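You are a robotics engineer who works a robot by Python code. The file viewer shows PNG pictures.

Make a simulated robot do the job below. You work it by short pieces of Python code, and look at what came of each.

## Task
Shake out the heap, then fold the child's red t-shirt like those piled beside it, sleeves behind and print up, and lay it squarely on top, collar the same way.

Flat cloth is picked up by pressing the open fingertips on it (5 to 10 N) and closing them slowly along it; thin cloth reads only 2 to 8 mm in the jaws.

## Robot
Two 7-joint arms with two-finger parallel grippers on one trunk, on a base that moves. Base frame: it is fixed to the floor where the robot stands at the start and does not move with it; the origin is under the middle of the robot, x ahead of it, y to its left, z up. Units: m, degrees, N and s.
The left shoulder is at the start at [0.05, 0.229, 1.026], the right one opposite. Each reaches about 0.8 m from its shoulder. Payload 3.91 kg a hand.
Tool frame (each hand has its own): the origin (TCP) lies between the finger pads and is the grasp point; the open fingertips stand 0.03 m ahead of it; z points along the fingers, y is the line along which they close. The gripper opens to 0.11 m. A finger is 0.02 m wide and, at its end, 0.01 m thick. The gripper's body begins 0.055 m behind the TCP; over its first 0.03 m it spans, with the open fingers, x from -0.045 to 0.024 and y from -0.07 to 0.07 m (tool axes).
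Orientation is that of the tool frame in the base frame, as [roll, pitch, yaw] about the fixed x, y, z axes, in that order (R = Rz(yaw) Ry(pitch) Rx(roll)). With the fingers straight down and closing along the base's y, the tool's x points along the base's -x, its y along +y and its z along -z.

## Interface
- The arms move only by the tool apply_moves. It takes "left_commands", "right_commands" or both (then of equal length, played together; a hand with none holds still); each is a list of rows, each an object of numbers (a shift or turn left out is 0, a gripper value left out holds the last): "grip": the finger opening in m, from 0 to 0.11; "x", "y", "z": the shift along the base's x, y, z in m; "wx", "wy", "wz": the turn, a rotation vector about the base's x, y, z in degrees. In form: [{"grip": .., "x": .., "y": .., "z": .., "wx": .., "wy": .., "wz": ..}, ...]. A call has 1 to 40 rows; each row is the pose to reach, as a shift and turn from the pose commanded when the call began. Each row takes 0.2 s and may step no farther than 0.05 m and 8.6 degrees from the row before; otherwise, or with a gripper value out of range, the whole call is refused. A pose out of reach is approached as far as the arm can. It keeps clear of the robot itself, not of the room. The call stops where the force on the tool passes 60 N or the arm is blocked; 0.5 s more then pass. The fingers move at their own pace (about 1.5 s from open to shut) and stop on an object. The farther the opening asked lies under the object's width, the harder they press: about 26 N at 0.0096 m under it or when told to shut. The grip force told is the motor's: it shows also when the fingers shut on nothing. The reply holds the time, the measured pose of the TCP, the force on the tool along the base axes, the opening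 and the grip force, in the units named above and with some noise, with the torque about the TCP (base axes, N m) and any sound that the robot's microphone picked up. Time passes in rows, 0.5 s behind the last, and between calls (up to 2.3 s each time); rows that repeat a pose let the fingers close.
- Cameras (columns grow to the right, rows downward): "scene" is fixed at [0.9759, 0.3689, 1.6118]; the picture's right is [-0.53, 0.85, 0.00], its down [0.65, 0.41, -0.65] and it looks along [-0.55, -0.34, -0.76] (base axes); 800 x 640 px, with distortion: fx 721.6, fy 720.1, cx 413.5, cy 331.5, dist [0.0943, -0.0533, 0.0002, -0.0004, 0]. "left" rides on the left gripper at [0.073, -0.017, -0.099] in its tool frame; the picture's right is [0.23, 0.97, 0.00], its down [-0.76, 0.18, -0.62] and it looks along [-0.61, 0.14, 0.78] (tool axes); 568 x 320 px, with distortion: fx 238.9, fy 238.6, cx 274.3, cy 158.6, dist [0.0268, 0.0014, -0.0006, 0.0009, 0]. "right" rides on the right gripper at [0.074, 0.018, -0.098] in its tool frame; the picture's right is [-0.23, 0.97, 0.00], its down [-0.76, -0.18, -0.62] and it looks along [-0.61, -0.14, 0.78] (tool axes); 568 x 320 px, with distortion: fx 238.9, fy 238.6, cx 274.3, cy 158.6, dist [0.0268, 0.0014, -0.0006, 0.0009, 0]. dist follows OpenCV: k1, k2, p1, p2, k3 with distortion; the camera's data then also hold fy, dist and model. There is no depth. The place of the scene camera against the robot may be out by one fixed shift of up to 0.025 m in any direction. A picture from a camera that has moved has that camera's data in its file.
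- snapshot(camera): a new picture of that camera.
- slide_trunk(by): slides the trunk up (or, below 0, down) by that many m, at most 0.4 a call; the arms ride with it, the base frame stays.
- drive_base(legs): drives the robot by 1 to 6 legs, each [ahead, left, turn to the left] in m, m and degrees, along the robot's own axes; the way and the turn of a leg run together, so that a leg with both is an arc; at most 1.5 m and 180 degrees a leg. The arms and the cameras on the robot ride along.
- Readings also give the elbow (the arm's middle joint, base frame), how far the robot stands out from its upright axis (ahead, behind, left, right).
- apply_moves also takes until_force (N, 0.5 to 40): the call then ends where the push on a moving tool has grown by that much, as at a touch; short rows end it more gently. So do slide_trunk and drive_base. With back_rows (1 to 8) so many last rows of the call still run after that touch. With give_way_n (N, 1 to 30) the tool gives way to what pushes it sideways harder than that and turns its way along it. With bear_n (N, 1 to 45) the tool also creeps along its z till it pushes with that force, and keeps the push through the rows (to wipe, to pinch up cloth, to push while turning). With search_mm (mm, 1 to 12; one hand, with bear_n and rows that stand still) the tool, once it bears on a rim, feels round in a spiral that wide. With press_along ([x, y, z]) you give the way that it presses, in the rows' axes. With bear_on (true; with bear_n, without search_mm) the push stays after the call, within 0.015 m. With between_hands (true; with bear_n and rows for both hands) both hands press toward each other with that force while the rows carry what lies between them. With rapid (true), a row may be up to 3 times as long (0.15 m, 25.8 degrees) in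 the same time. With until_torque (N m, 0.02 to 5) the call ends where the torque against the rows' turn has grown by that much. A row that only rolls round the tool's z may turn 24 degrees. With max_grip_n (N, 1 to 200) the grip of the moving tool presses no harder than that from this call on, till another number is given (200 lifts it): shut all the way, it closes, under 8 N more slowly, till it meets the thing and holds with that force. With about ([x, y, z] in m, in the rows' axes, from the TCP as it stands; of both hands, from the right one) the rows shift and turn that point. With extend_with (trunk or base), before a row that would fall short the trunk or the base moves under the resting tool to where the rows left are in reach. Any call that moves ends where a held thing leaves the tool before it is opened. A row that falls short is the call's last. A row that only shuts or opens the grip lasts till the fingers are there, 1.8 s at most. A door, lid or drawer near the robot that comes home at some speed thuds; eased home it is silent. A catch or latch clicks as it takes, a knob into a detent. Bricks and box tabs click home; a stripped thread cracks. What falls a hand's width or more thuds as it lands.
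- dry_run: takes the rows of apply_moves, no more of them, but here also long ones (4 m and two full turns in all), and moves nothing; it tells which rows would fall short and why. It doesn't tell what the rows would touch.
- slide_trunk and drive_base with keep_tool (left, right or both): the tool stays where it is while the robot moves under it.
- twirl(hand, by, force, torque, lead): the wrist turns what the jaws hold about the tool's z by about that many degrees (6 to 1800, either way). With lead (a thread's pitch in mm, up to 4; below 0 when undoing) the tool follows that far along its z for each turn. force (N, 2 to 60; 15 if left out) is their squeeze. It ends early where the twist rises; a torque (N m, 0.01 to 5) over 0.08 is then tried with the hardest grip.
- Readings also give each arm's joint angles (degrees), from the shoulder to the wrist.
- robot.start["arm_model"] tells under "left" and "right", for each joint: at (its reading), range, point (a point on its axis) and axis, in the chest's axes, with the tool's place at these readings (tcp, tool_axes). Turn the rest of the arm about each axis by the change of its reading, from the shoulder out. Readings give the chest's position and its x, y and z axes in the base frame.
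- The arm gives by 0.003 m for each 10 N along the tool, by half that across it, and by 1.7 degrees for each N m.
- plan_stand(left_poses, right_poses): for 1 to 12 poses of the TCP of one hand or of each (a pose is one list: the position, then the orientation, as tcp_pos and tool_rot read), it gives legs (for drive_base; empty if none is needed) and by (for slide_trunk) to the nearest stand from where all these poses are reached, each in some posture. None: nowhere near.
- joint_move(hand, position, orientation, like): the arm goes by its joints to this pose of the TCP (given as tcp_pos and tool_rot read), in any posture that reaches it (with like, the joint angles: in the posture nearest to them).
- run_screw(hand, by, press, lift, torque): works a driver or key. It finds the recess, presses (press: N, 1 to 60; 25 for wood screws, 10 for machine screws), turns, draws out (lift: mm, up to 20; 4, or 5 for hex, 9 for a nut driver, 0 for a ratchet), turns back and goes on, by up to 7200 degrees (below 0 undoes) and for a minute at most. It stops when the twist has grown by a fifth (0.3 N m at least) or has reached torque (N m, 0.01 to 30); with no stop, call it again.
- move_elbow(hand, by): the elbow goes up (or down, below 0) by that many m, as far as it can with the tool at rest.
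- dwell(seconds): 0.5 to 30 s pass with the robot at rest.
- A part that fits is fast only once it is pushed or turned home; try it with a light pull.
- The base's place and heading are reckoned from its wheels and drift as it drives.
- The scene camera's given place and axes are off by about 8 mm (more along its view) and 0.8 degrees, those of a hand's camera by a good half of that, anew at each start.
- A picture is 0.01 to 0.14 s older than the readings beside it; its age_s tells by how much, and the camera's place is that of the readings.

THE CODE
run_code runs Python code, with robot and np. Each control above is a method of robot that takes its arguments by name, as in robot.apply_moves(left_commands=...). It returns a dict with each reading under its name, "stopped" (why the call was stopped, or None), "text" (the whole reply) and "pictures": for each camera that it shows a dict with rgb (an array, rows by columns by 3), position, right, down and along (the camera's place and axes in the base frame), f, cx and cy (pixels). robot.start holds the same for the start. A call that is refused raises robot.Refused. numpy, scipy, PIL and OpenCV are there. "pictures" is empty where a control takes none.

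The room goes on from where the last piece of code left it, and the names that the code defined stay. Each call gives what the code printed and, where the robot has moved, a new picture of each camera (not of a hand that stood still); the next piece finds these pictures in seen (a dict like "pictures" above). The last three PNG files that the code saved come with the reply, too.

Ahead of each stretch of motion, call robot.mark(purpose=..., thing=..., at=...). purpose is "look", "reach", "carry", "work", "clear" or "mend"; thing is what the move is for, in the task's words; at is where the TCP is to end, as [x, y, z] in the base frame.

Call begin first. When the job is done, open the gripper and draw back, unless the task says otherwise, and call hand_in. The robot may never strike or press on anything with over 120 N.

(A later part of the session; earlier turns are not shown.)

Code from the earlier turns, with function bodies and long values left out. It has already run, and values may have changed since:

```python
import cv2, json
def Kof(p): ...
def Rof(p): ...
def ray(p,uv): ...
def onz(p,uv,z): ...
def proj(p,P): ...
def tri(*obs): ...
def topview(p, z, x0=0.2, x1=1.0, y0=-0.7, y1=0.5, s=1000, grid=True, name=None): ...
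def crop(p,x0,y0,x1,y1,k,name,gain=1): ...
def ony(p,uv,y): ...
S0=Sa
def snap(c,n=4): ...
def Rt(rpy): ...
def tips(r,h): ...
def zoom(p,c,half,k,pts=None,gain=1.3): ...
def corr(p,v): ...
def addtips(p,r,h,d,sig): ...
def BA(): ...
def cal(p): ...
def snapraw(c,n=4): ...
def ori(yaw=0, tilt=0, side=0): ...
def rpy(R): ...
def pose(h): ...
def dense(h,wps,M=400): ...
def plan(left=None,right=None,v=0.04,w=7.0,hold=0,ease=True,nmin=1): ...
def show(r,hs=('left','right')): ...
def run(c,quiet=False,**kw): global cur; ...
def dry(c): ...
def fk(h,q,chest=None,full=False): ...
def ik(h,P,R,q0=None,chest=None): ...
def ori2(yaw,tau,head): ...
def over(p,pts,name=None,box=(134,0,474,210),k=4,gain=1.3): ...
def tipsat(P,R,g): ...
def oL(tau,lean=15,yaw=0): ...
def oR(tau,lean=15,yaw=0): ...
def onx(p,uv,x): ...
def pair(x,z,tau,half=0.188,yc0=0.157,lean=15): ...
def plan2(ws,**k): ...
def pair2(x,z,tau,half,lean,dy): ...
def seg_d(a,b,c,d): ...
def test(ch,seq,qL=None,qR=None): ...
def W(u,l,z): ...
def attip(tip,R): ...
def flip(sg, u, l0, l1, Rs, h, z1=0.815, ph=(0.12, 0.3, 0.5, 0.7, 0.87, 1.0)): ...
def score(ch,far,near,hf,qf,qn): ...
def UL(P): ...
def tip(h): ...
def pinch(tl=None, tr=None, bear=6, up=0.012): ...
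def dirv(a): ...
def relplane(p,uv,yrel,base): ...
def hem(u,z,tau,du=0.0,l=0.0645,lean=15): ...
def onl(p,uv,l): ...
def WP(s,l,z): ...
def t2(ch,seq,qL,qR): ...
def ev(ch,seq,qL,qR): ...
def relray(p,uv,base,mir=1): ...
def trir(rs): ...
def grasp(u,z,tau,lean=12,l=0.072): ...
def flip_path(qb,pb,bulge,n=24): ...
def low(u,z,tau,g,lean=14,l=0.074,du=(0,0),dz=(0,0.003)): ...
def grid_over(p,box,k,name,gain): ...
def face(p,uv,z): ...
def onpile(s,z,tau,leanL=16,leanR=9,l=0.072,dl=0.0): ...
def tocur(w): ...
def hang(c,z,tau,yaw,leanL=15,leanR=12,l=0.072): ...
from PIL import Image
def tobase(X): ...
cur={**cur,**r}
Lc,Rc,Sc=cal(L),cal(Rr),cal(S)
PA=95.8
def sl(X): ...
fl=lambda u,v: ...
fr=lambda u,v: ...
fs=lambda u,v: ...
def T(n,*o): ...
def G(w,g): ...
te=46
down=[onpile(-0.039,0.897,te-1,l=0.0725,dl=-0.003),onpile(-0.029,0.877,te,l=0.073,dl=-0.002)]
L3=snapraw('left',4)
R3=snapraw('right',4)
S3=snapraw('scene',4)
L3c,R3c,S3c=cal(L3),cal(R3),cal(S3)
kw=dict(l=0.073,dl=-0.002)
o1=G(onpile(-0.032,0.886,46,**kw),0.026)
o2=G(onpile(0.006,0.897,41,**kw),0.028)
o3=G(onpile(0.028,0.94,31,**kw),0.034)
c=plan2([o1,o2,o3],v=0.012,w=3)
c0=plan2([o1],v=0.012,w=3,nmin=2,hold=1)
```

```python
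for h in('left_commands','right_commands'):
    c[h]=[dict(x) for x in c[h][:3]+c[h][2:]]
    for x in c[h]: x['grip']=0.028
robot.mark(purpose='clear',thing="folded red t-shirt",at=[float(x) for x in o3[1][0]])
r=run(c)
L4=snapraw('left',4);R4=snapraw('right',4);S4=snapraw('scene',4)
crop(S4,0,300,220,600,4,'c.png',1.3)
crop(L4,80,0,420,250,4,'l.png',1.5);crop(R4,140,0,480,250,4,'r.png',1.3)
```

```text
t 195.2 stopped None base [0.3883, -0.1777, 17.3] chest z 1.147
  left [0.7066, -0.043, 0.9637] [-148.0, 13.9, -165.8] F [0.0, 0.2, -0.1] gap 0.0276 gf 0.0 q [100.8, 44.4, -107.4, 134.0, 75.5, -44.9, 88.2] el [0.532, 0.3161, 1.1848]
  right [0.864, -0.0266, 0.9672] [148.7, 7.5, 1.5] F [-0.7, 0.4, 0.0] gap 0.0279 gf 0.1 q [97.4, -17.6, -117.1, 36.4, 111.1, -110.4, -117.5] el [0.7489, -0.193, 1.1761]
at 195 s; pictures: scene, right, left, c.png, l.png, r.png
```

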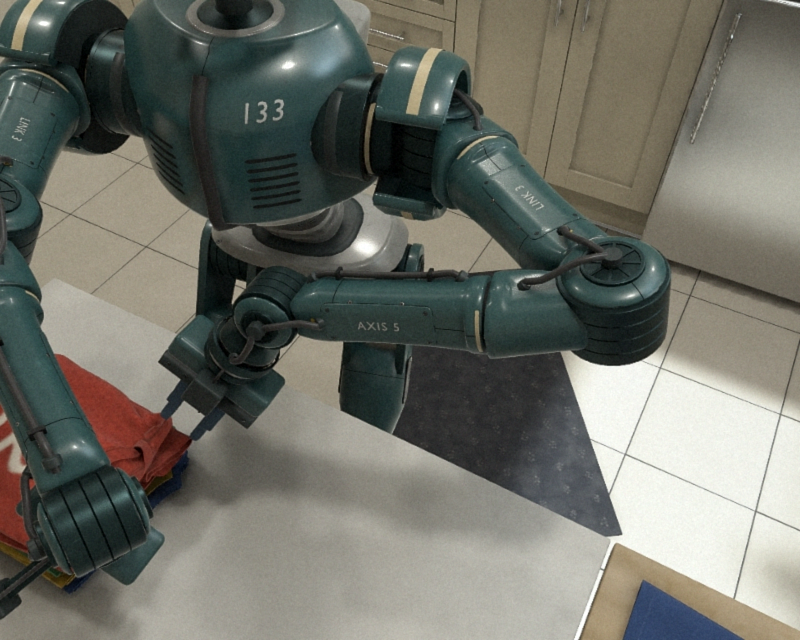

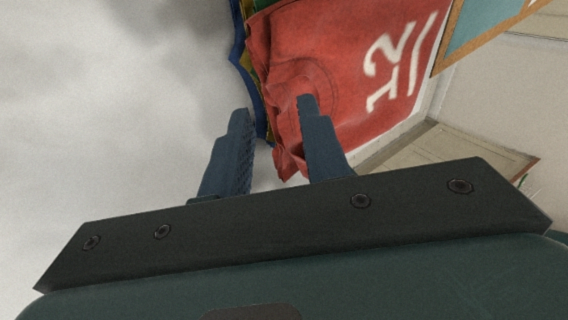

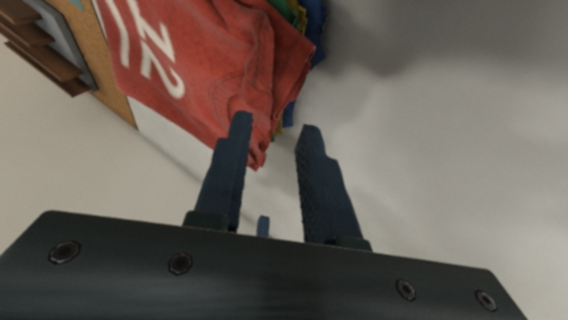

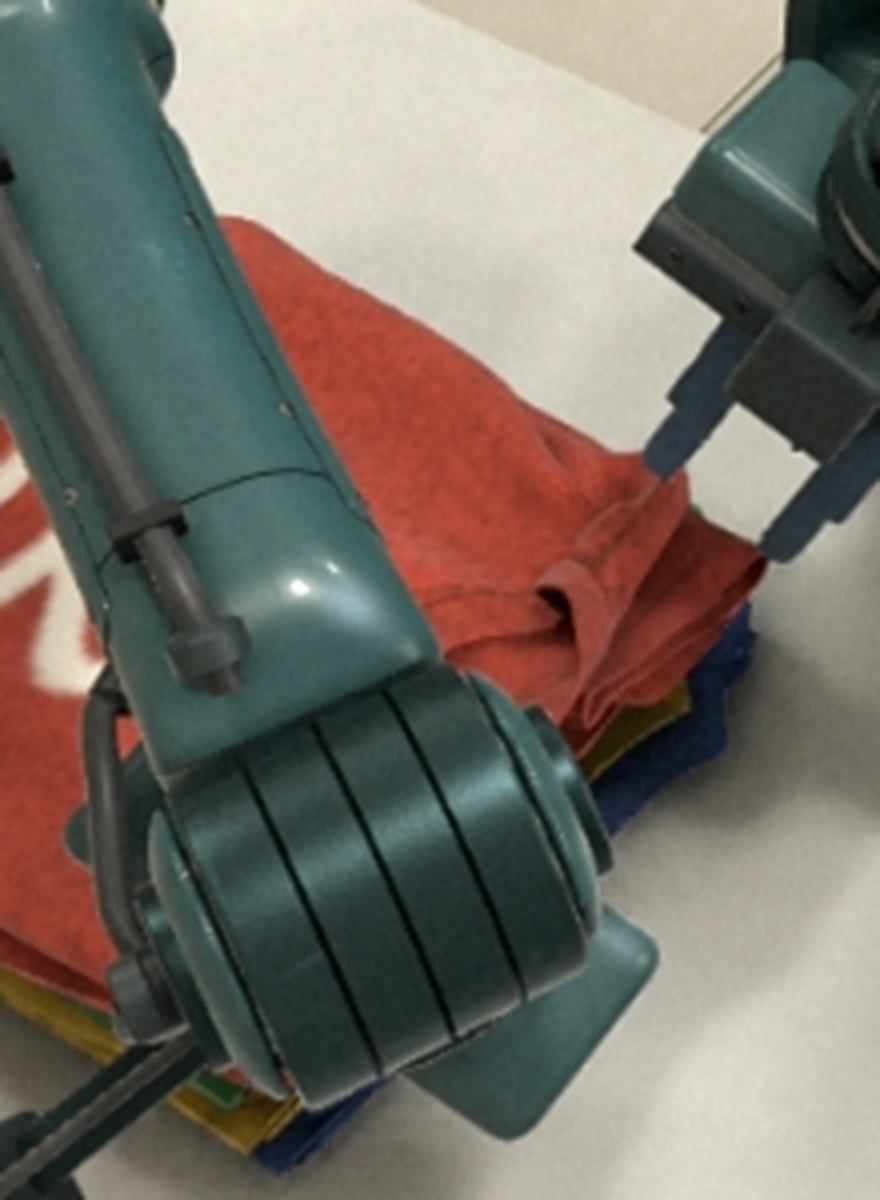

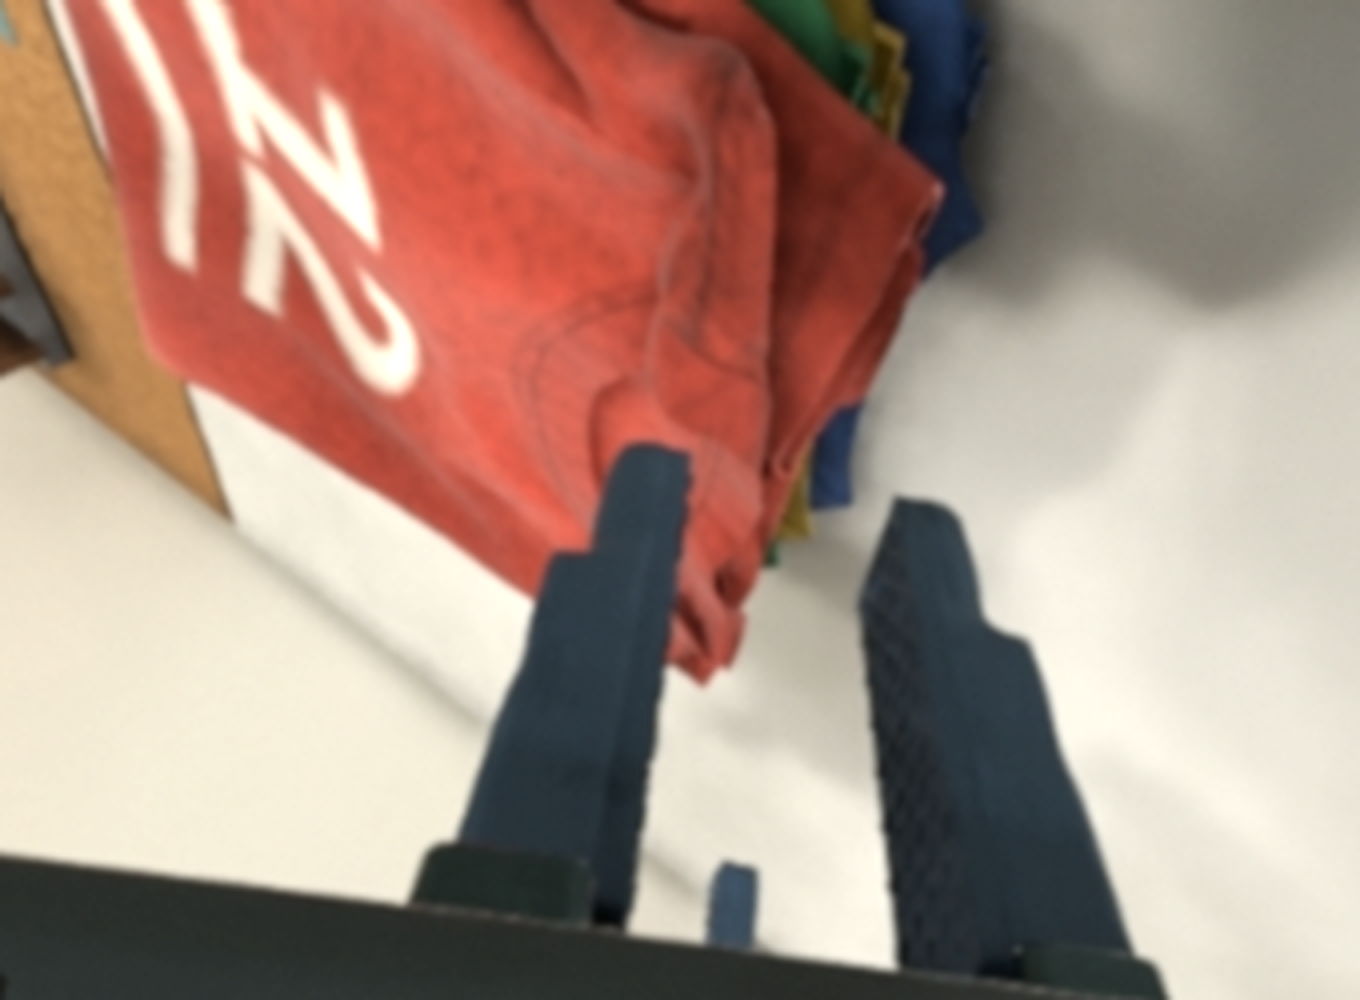

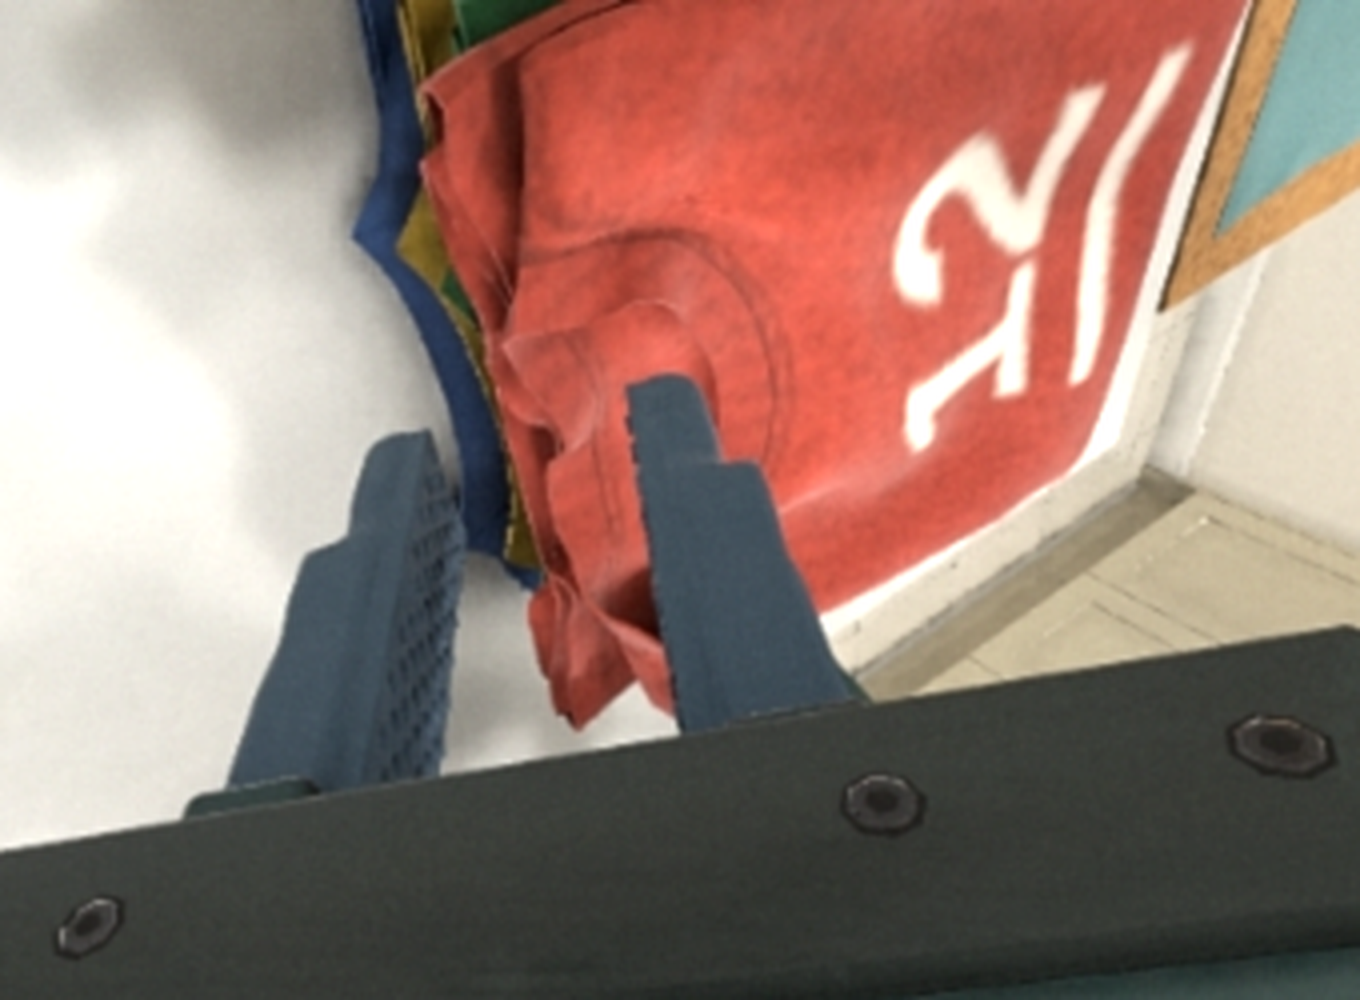

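```python
L4c,R4c,S4c=cal(L4),cal(R4),cal(S4)
fl=lambda u,v:np.array([80+u/4-0.375,v/4-0.375]); fr=lambda u,v:np.array([140+u/4-0.375,v/4-0.375])
T('red gap',(L4c,fl(255,160)),(R4c,fr(1022,258)))
T('red 2end',(L4c,fl(262,305)),(R4c,fr(1088,88)))
T('red bar far',(L4c,fl(182,265)),(R4c,fr(1183,48)))
T('hem near corner',(L4c,fl(942,188)),(R4c,fr(580,728)))
T('hem far corner',(L4c,fl(730,668)),(R4c,fr(422,90)))
T('shoulder far corner',(L4c,fl(703,686)),(R4c,fr(523,62)))
T('shoulder near',(L4c,fl(752,62)),(R4c,fr(672,712)))
T('hem near corner S',(L4c,fl(942,188)),(S4c,fs(768,560)))
T('shoulder near S',(L4c,fl(752,62)),(S4c,fs(686,475)))
T('collar bump S',(L4c,fl(650,378)),(S4c,fs(560,562)))
T('bar far',(L4c,fl(182,265)),(R4c,fr(1183,48)))
ims=[topview(q,0.882,0.64,0.96,-0.40,0.0,1500) for q in (S4c,L4c,R4c)]
Image.fromarray(np.hstack([np.clip(i*1.3,0,255).astype(np.uint8) for i in ims])).save('tv.png')
```

```text
red gap [-0.1717  0.0022  0.877 ] [0.001, 0.001]
red 2end [-0.1753 -0.0446  0.8838] [0.0004, 0.0004]
red bar far [-0.2032 -0.0449  0.8893] [0.0003, 0.0003]
hem near corner [0.0081 0.0902 0.8674] [0.0028, 0.0028]
hem far corner [-0.0022 -0.1008  0.8551] [0.0026, 0.0026]
shoulder far corner [-0.0107 -0.1031  0.8694] [0.0089, 0.0089]
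shoulder near [-0.025   0.098   0.8783] [0.0005, 0.0005]
hem near corner S [0.0015 0.0819 0.8562] [0.0061, 0.0061]
shoulder near S [-0.0367  0.0903  0.8659] [0.0034, 0.0034]
collar bump S [-0.0284  0.0376  0.897 ] [0.004, 0.004]
bar far [-0.2032 -0.0449  0.8893] [0.0003, 0.0003]
at 195 s; pictures: tv.png
```

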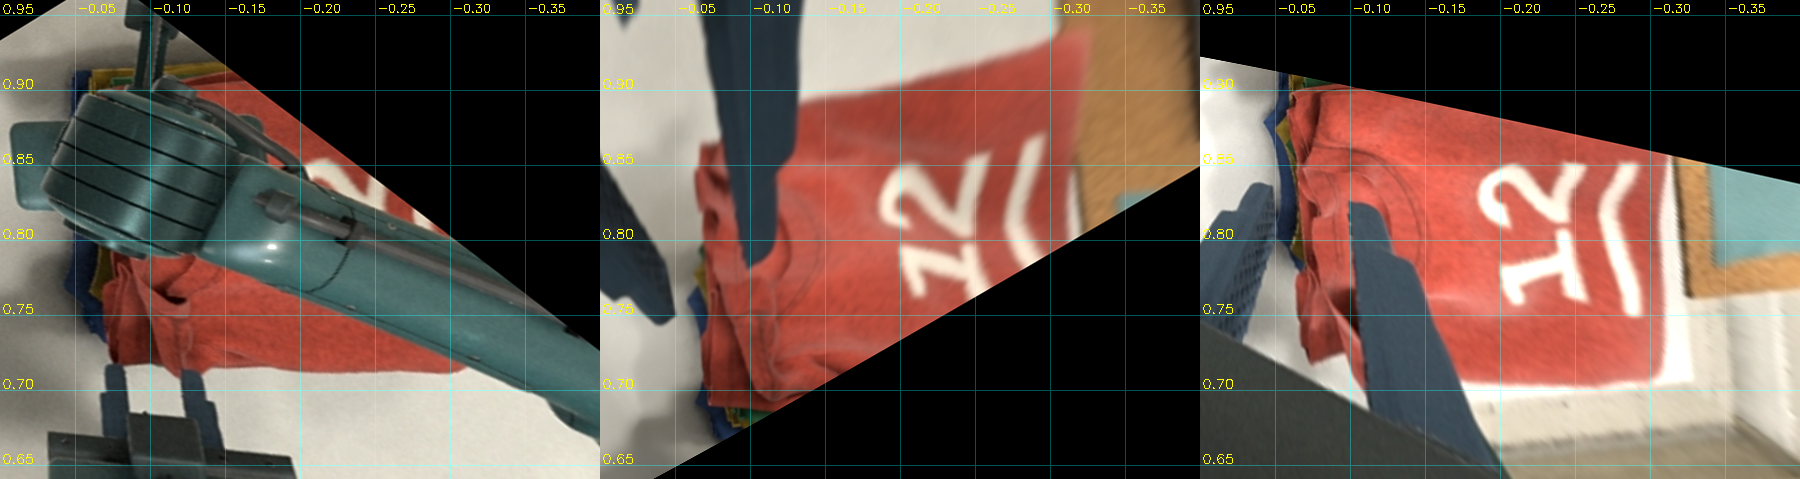

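```python
RL1=oL(-15,16,PA); RL2=oL(-5,10,PA-10)
RR1=oR(-15,9,PA); RR2=oR(0,5,PA)
left=[(np.array([0.69,0.02,1.03]),RL1,0.05),(np.array([0.65,0.12,1.08]),RL2,0.08)]
right=[(np.array([0.865,-0.12,1.06]),RR1,0.05),(np.array([0.85,-0.42,1.10]),RR2,0.08)]
c=plan(left=left,right=right,v=0.04,w=6); dry(c)
print(np.round([[x['x'],x['y'],x['z']] for x in c['right_commands']],3))
```

```text
[12, 12] every row is in reach
[[ 0.    -0.013  0.018]
 [ 0.001 -0.039  0.052]
 [ 0.001 -0.068  0.079]
 [ 0.001 -0.099  0.094]
 [ 0.001 -0.132  0.103]
 [-0.    -0.167  0.111]
 [-0.002 -0.204  0.118]
 [-0.004 -0.242  0.124]
 [-0.006 -0.283  0.128]
 [-0.009 -0.326  0.131]
 [-0.012 -0.37   0.133]
 [-0.014 -0.393  0.133]]
at 195 s; pictures: scene
```

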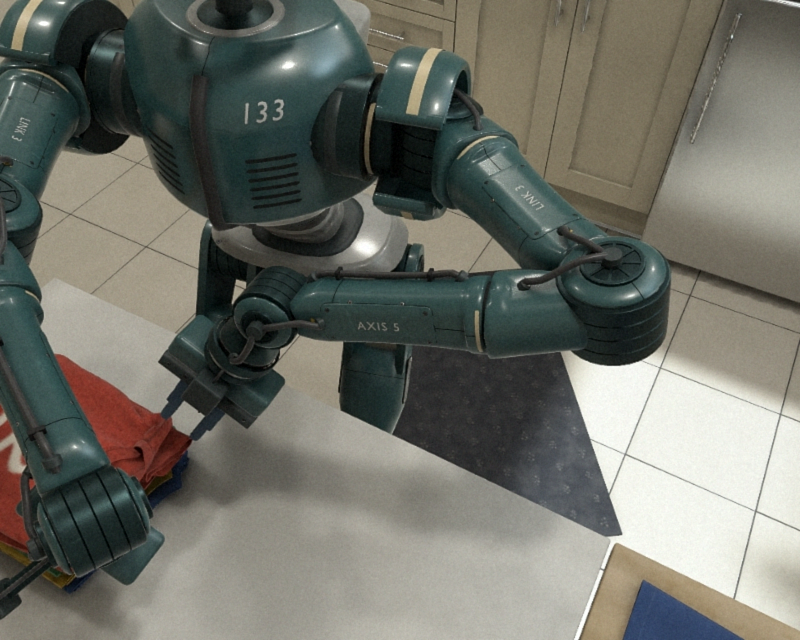

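```python
robot.mark(purpose='clear',thing="folded red t-shirt",at=[0.85,-0.42,1.10])
r=run(c)
L5=snapraw('left',4);R5=snapraw('right',4);S5=snapraw('scene',6)
L5c,R5c,S5c=cal(L5),cal(R5),cal(S5)
crop(S5,0,300,220,600,4,'c.png',1.3)
ims=[topview(q,0.882,0.64,0.98,-0.40,0.0,1500) for q in (S5c,L5c,R5c)]
Image.fromarray(np.hstack([np.clip(i*1.3,0,255).astype(np.uint8) for i in ims])).save('tv.png')
```

```text
t 198.2 stopped None base [0.3883, -0.1777, 17.3] chest z 1.1477
  left [0.6506, 0.1197, 1.0806] [-175.2, 9.6, 176.7] F [-0.2, -0.1, -0.1] gap 0.0808 gf 0.1 q [124.5, 64.6, -101.2, 131.1, 110.7, -85.4, 45.3] el [0.4109, 0.3509, 1.23]
  right [0.8496, -0.4201, 1.1] [-179.9, 5.1, 5.8] F [-0.6, 0.4, 0.2] gap 0.0783 gf 0.1 q [125.7, 73.7, -104.9, 108.6, 109.7, -108.6, -131.7] el [0.677, -0.6369, 1.205]
at 198 s; pictures: scene, right, left, c.png, tv.png
```

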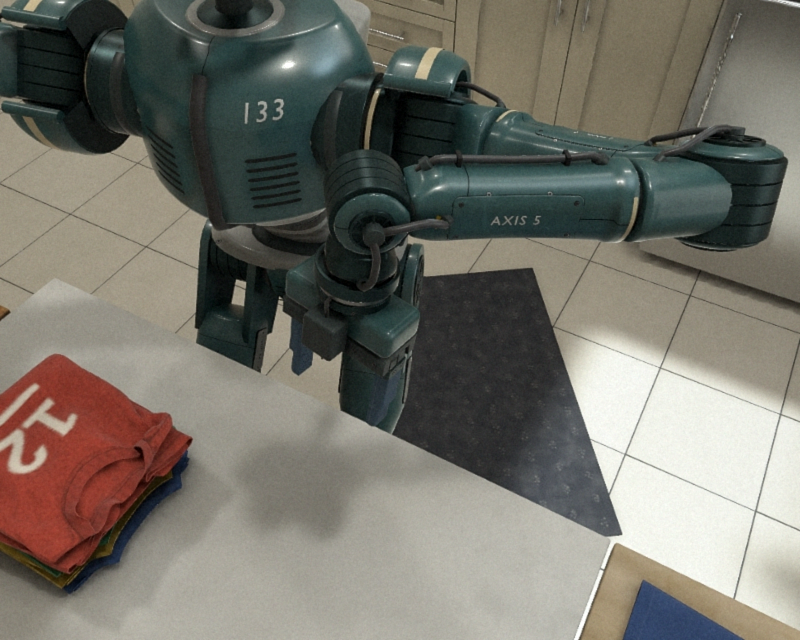

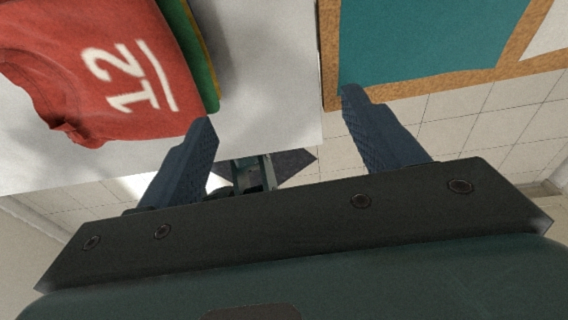

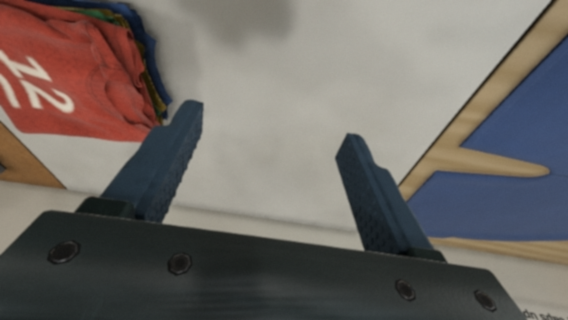

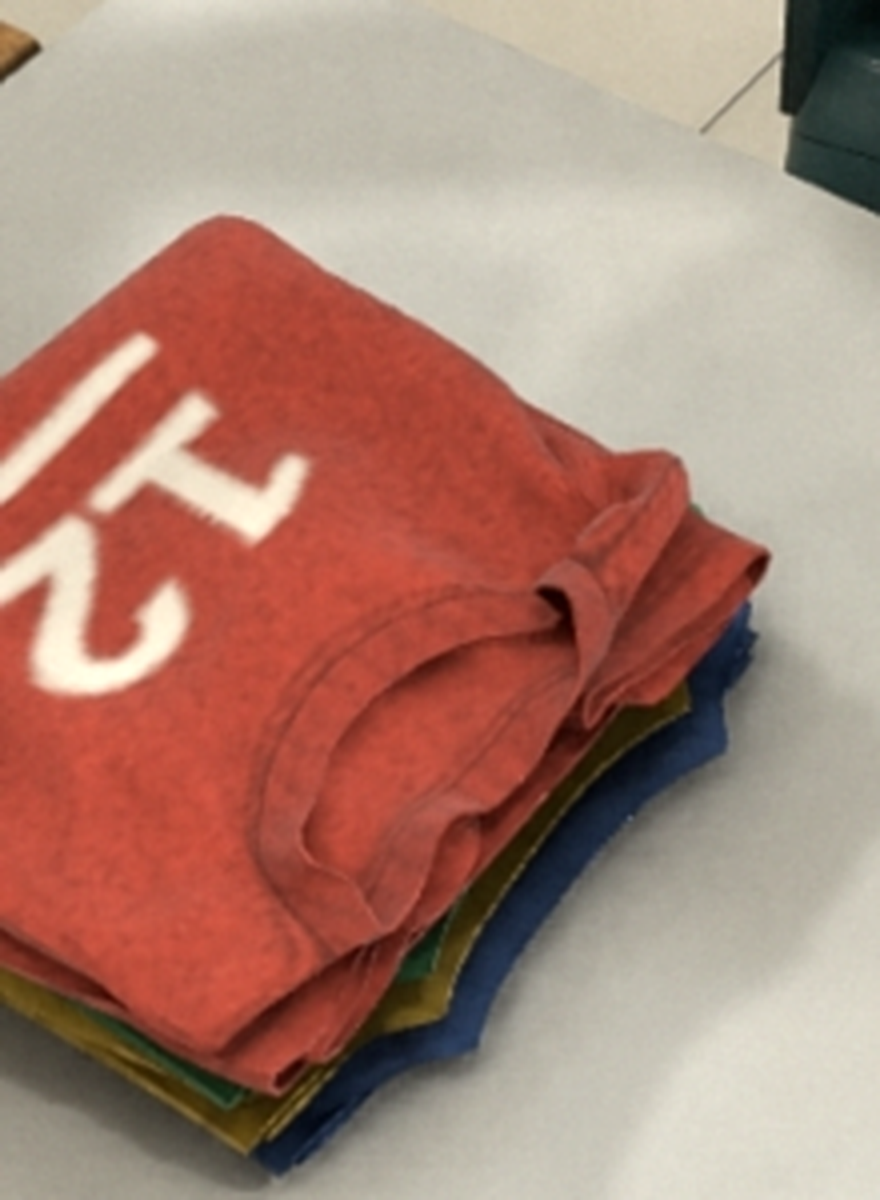

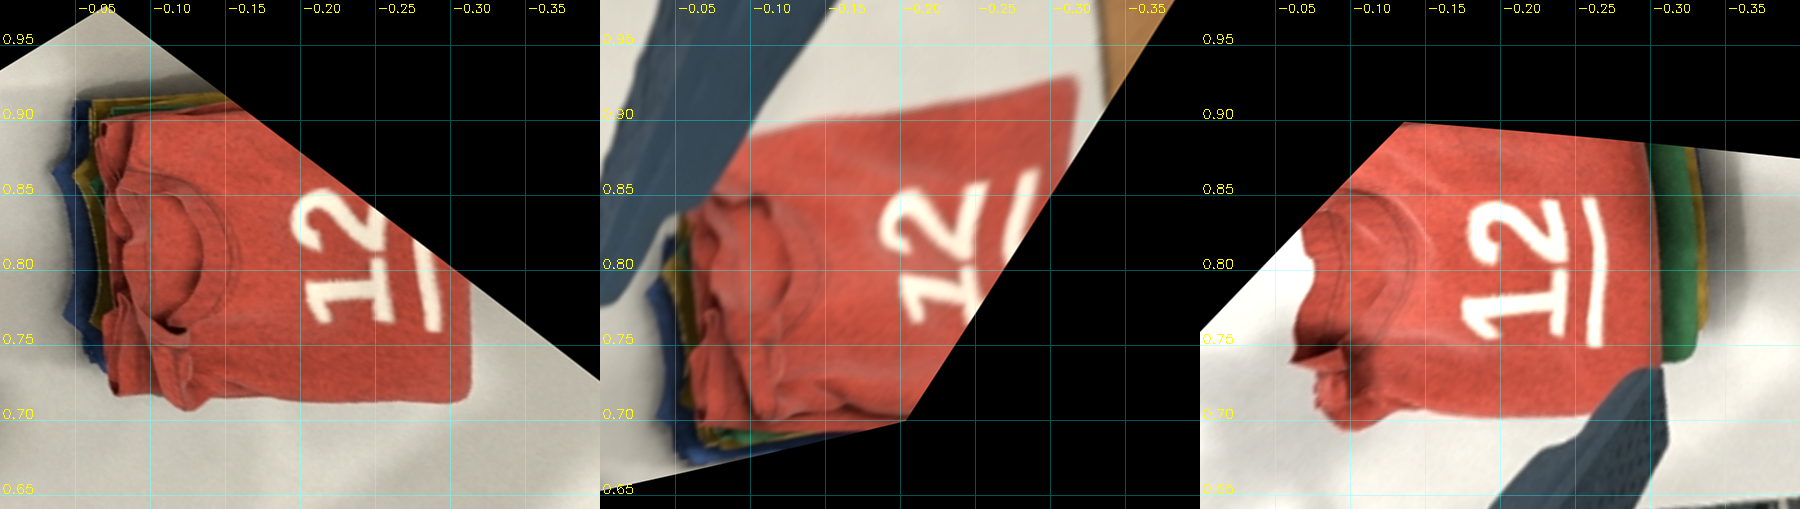

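```python
S5=snapraw('scene',12);L5=snapraw('left',12);R5=snapraw('right',12)
L5c,R5c,S5c=cal(L5),cal(R5),cal(S5)
crop(S5,100,380,210,500,9,'c.png',1.4)
crop(L5,0,0,190,150,7,'l.png',1.7);crop(R5,0,0,240,160,6,'r.png',1.3)
```

```text
at 198 s; pictures: c.png, l.png, r.png
```

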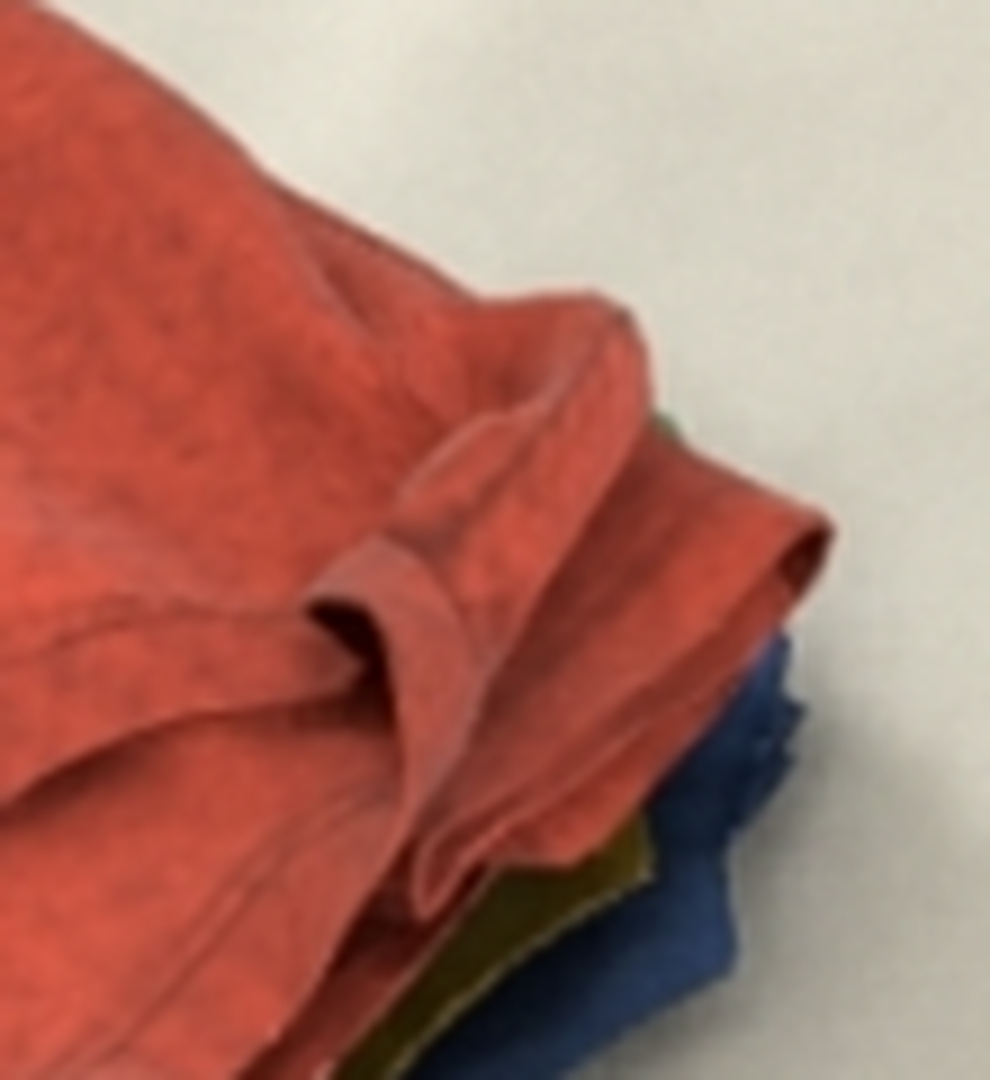

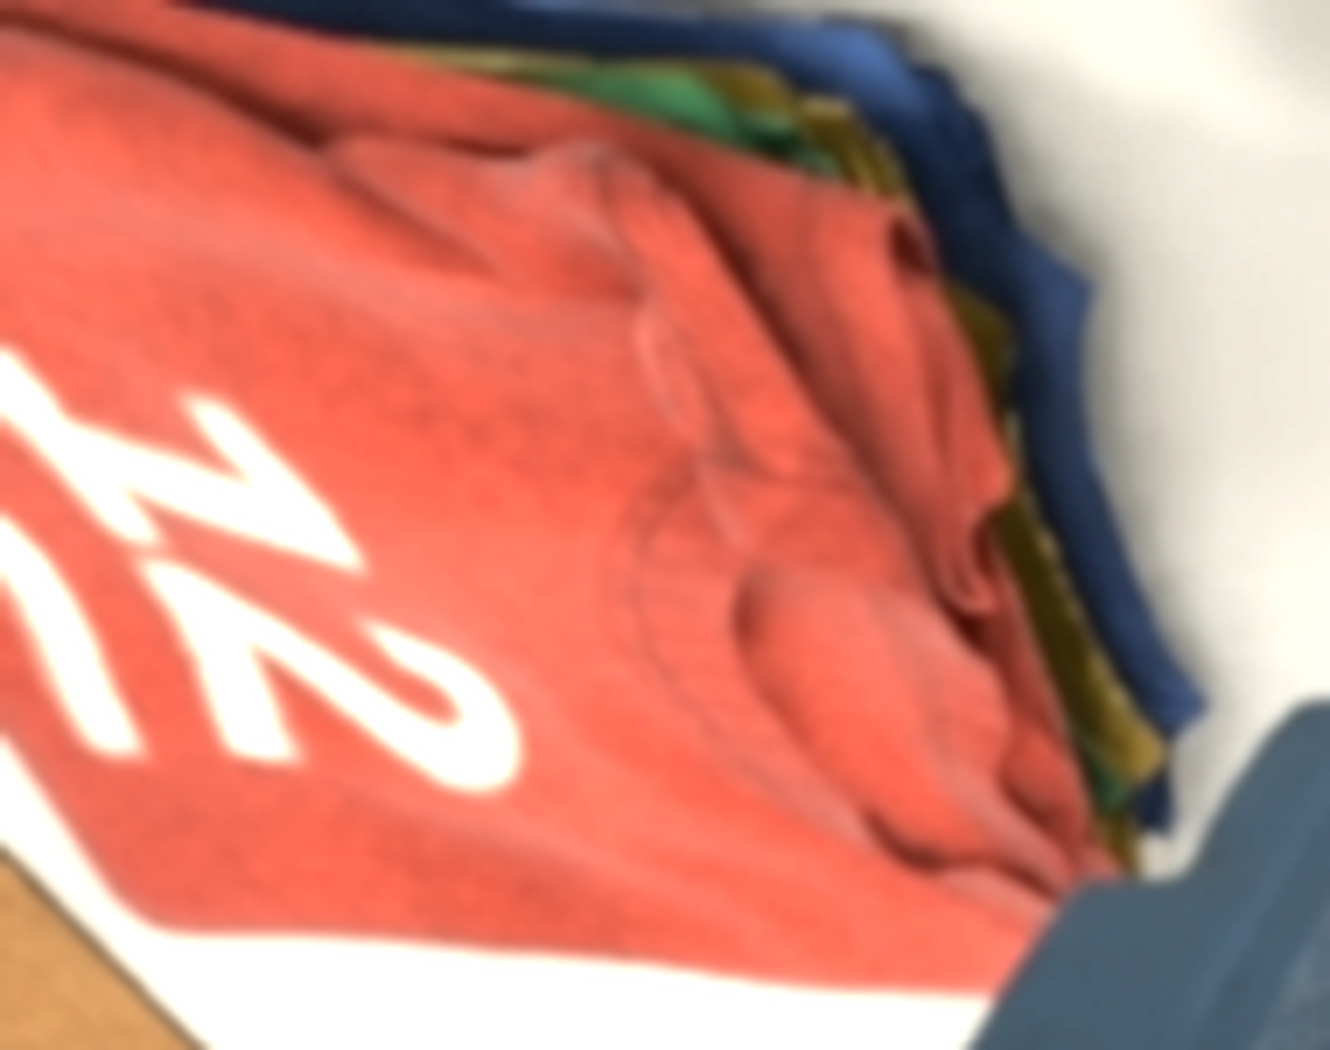

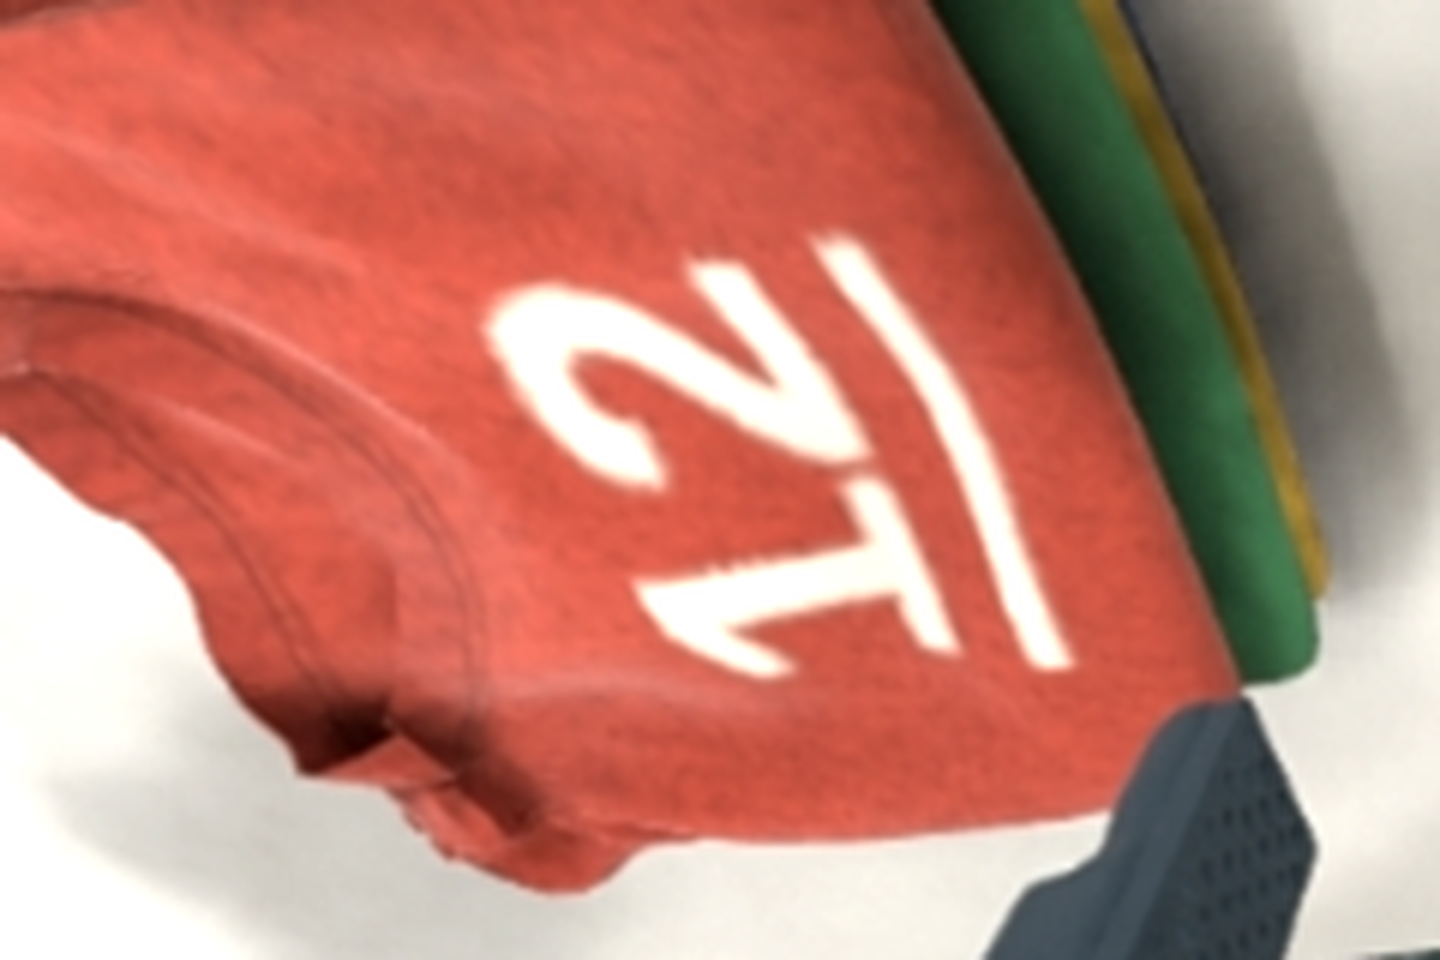

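```python
fl=lambda u,v:np.array([u/7-0.43,v/7-0.43]); fr=lambda u,v:np.array([u/6-0.42,v/6-0.42]); fs9=lambda u,v:np.array([100+u/9-0.44,380+v/9-0.44])
# scene camera moved into the arms' frame using the print
obs={'gap':(fl(155,553),fr(862,472),fs(88,515)),'1top':(fl(365,570),fr(638,585),fs(252,547)),'flag':(fl(195,400),fr(785,672),fs(303,460)),'2tip':(fl(372,628),fr(648,482),fs(172,585))}
offs=[]
for k,(a,b,s_) in obs.items():
    X,e=tri((L5c,a),(R5c,b)); Y=onz(S5c,s_,X[2]); offs.append(X-Y); print(k,sl(X),e,np.round(X-Y,4))
S5t=dict(S5c); S5t['position']=np.array(S5c['position'])+np.mean(offs,0)
T('tip',(S5t,fs9(305,600)),(R5c,fr(405,732)))
T('tip L',(S5t,fs9(305,600)),(L5c,fl(745,555)))
T('tip LR',(R5c,fr(405,732)),(L5c,fl(745,555)))
T('ridge',(S5t,fs9(385,535)),(L5c,fl(700,455)),(R5c,fr(455,780)))
T('ridge2',(S5t,fs9(470,420)),(L5c,fl(638,320)))
T('shoulder',(S5t,fs9(610,298)),(L5c,fl(600,145)),(R5c,fr(570,893)))
T('collar seam at edge',(S5t,fs9(485,690)),(L5c,fl(870,490)))
T('hem corner',(S5t,fs9(832,525)),(L5c,fl(905,212)))
T('far neck tip',(S5t,fs(385,935)),(L5c,fl(1065,895)))
T('collar front',(S5t,fs9(365,685)),(L5c,fl(735,610)))
for z in (0.875,0.885): print('fold edge',[sl(onz(R5c,fr(*uv),z)) for uv in ((930,0),(1100,330),(1235,685))])
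for z in (0.84,0.85): print('green fold edge',[sl(onz(R5c,fr(*uv),z)) for uv in ((1080,0),(1240,380),(1318,640))])
```

```text
gap [-0.164   0.0032  0.8835] [0.0005, 0.0005] [-0.0079  0.0084  0.    ]
1top [-0.1069  0.0139  0.8942] [0.0, 0.0] [-0.0095  0.0075 -0.    ]
flag [-0.1217  0.0429  0.8905] [0.0001, 0.0001] [-0.008   0.0047  0.    ]
2tip [-0.1213 -0.0049  0.8884] [0.0005, 0.0005] [-0.0083  0.0083  0.    ]
tip [-0.0271  0.0372  0.8951] [0.0002, 0.0002]
tip L [-0.0211  0.0344  0.902 ] [0.0013, 0.0013]
tip LR [-0.026   0.0339  0.896 ] [0.0034, 0.0034]
ridge [-0.0258  0.0503  0.8942] [0.0007, 0.0015, 0.0021]
ridge2 [-0.0297  0.0696  0.8894] [0.0006, 0.0006]
shoulder [-0.0237  0.0943  0.8891] [0.0032, 0.0033, 0.0018]
collar seam at edge [-0.0044  0.0405  0.8845] [0.0006, 0.0006]
hem corner [0.011  0.0853 0.8696] [0.0013, 0.0013]
far neck tip [ 0.0013 -0.0581  0.8824] [0.0005, 0.0005]
collar front [-0.0111  0.029   0.9092] [0.0068, 0.0068]
fold edge [array([-0.2238, -0.072 ,  0.875 ]), array([-0.2264, -0.0115,  0.875 ]), array([-0.2184,  0.0778,  0.875 ])]
fold edge [array([-0.2282, -0.0729,  0.885 ]), array([-0.2306, -0.0143,  0.885 ]), array([-0.2229,  0.0722,  0.885 ])]
green fold edge [array([-0.2386, -0.0626,  0.84  ]), array([-0.2392,  0.0164,  0.84  ]), array([-0.2312,  0.0888,  0.84  ])]
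green fold edge [array([-0.2421, -0.0637,  0.85  ]), array([-0.2426,  0.0131,  0.85  ]), array([-0.2349,  0.0834,  0.85  ])]
at 198 s; pictures: none, as the robot has not moved
```

```python
r=robot.dwell(seconds=2); cur={**cur,**r}
S6=snapraw('scene',8)
d=np.abs(cv2.GaussianBlur(S6['rgb'].astype(np.float32),(0,0),1.2)-cv2.GaussianBlur(S5['rgb'].astype(np.float32),(0,0),1.2))[330:600,0:210].mean(2)
print('change over 2 s: mean',d.mean().round(2),'max',d.max().round(1))
a=S0['rgb'][320:610,0:220]; b=S6['rgb'][320:610,0:220]
Image.fromarray(np.clip(np.hstack([a,b])*1.25,0,255).astype(np.uint8)).resize((1320,870),Image.LANCZOS).save('cmp.png')
print(cur['left_finger_gap'],cur['right_finger_gap'])
```

```text
change over 2 s: mean 0.4 max 1.9
0.0808 0.0783
at 200 s; pictures: scene, cmp.png
```

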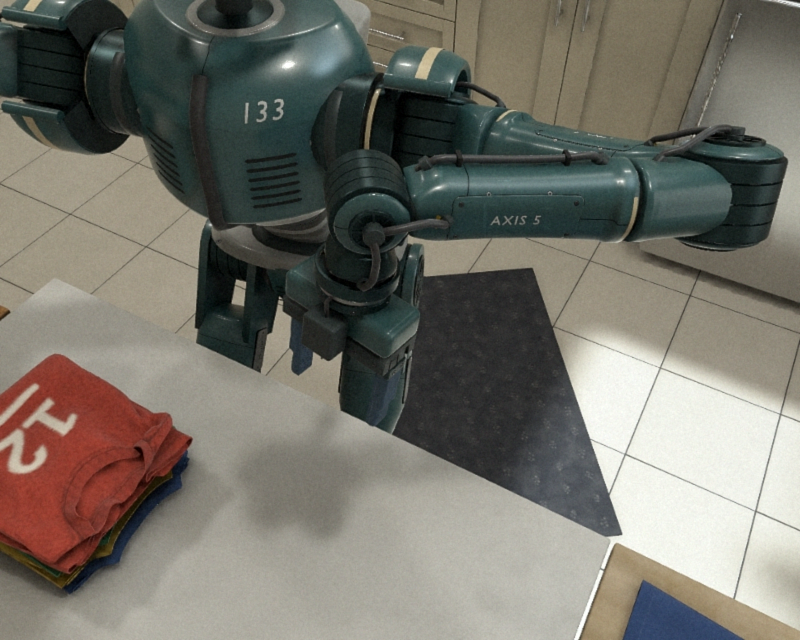

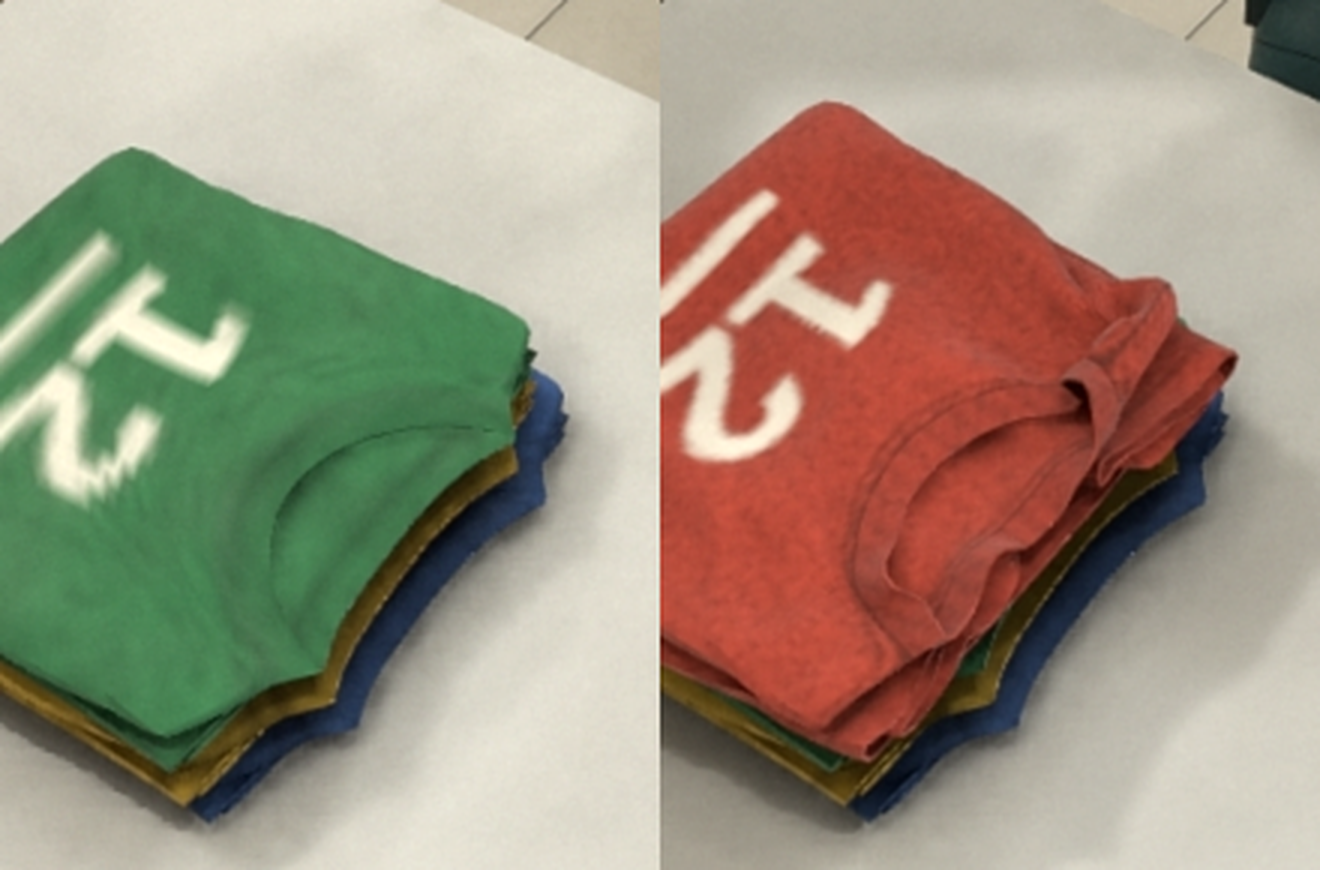

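Request:
hand_in()

```text
Handed in.
```

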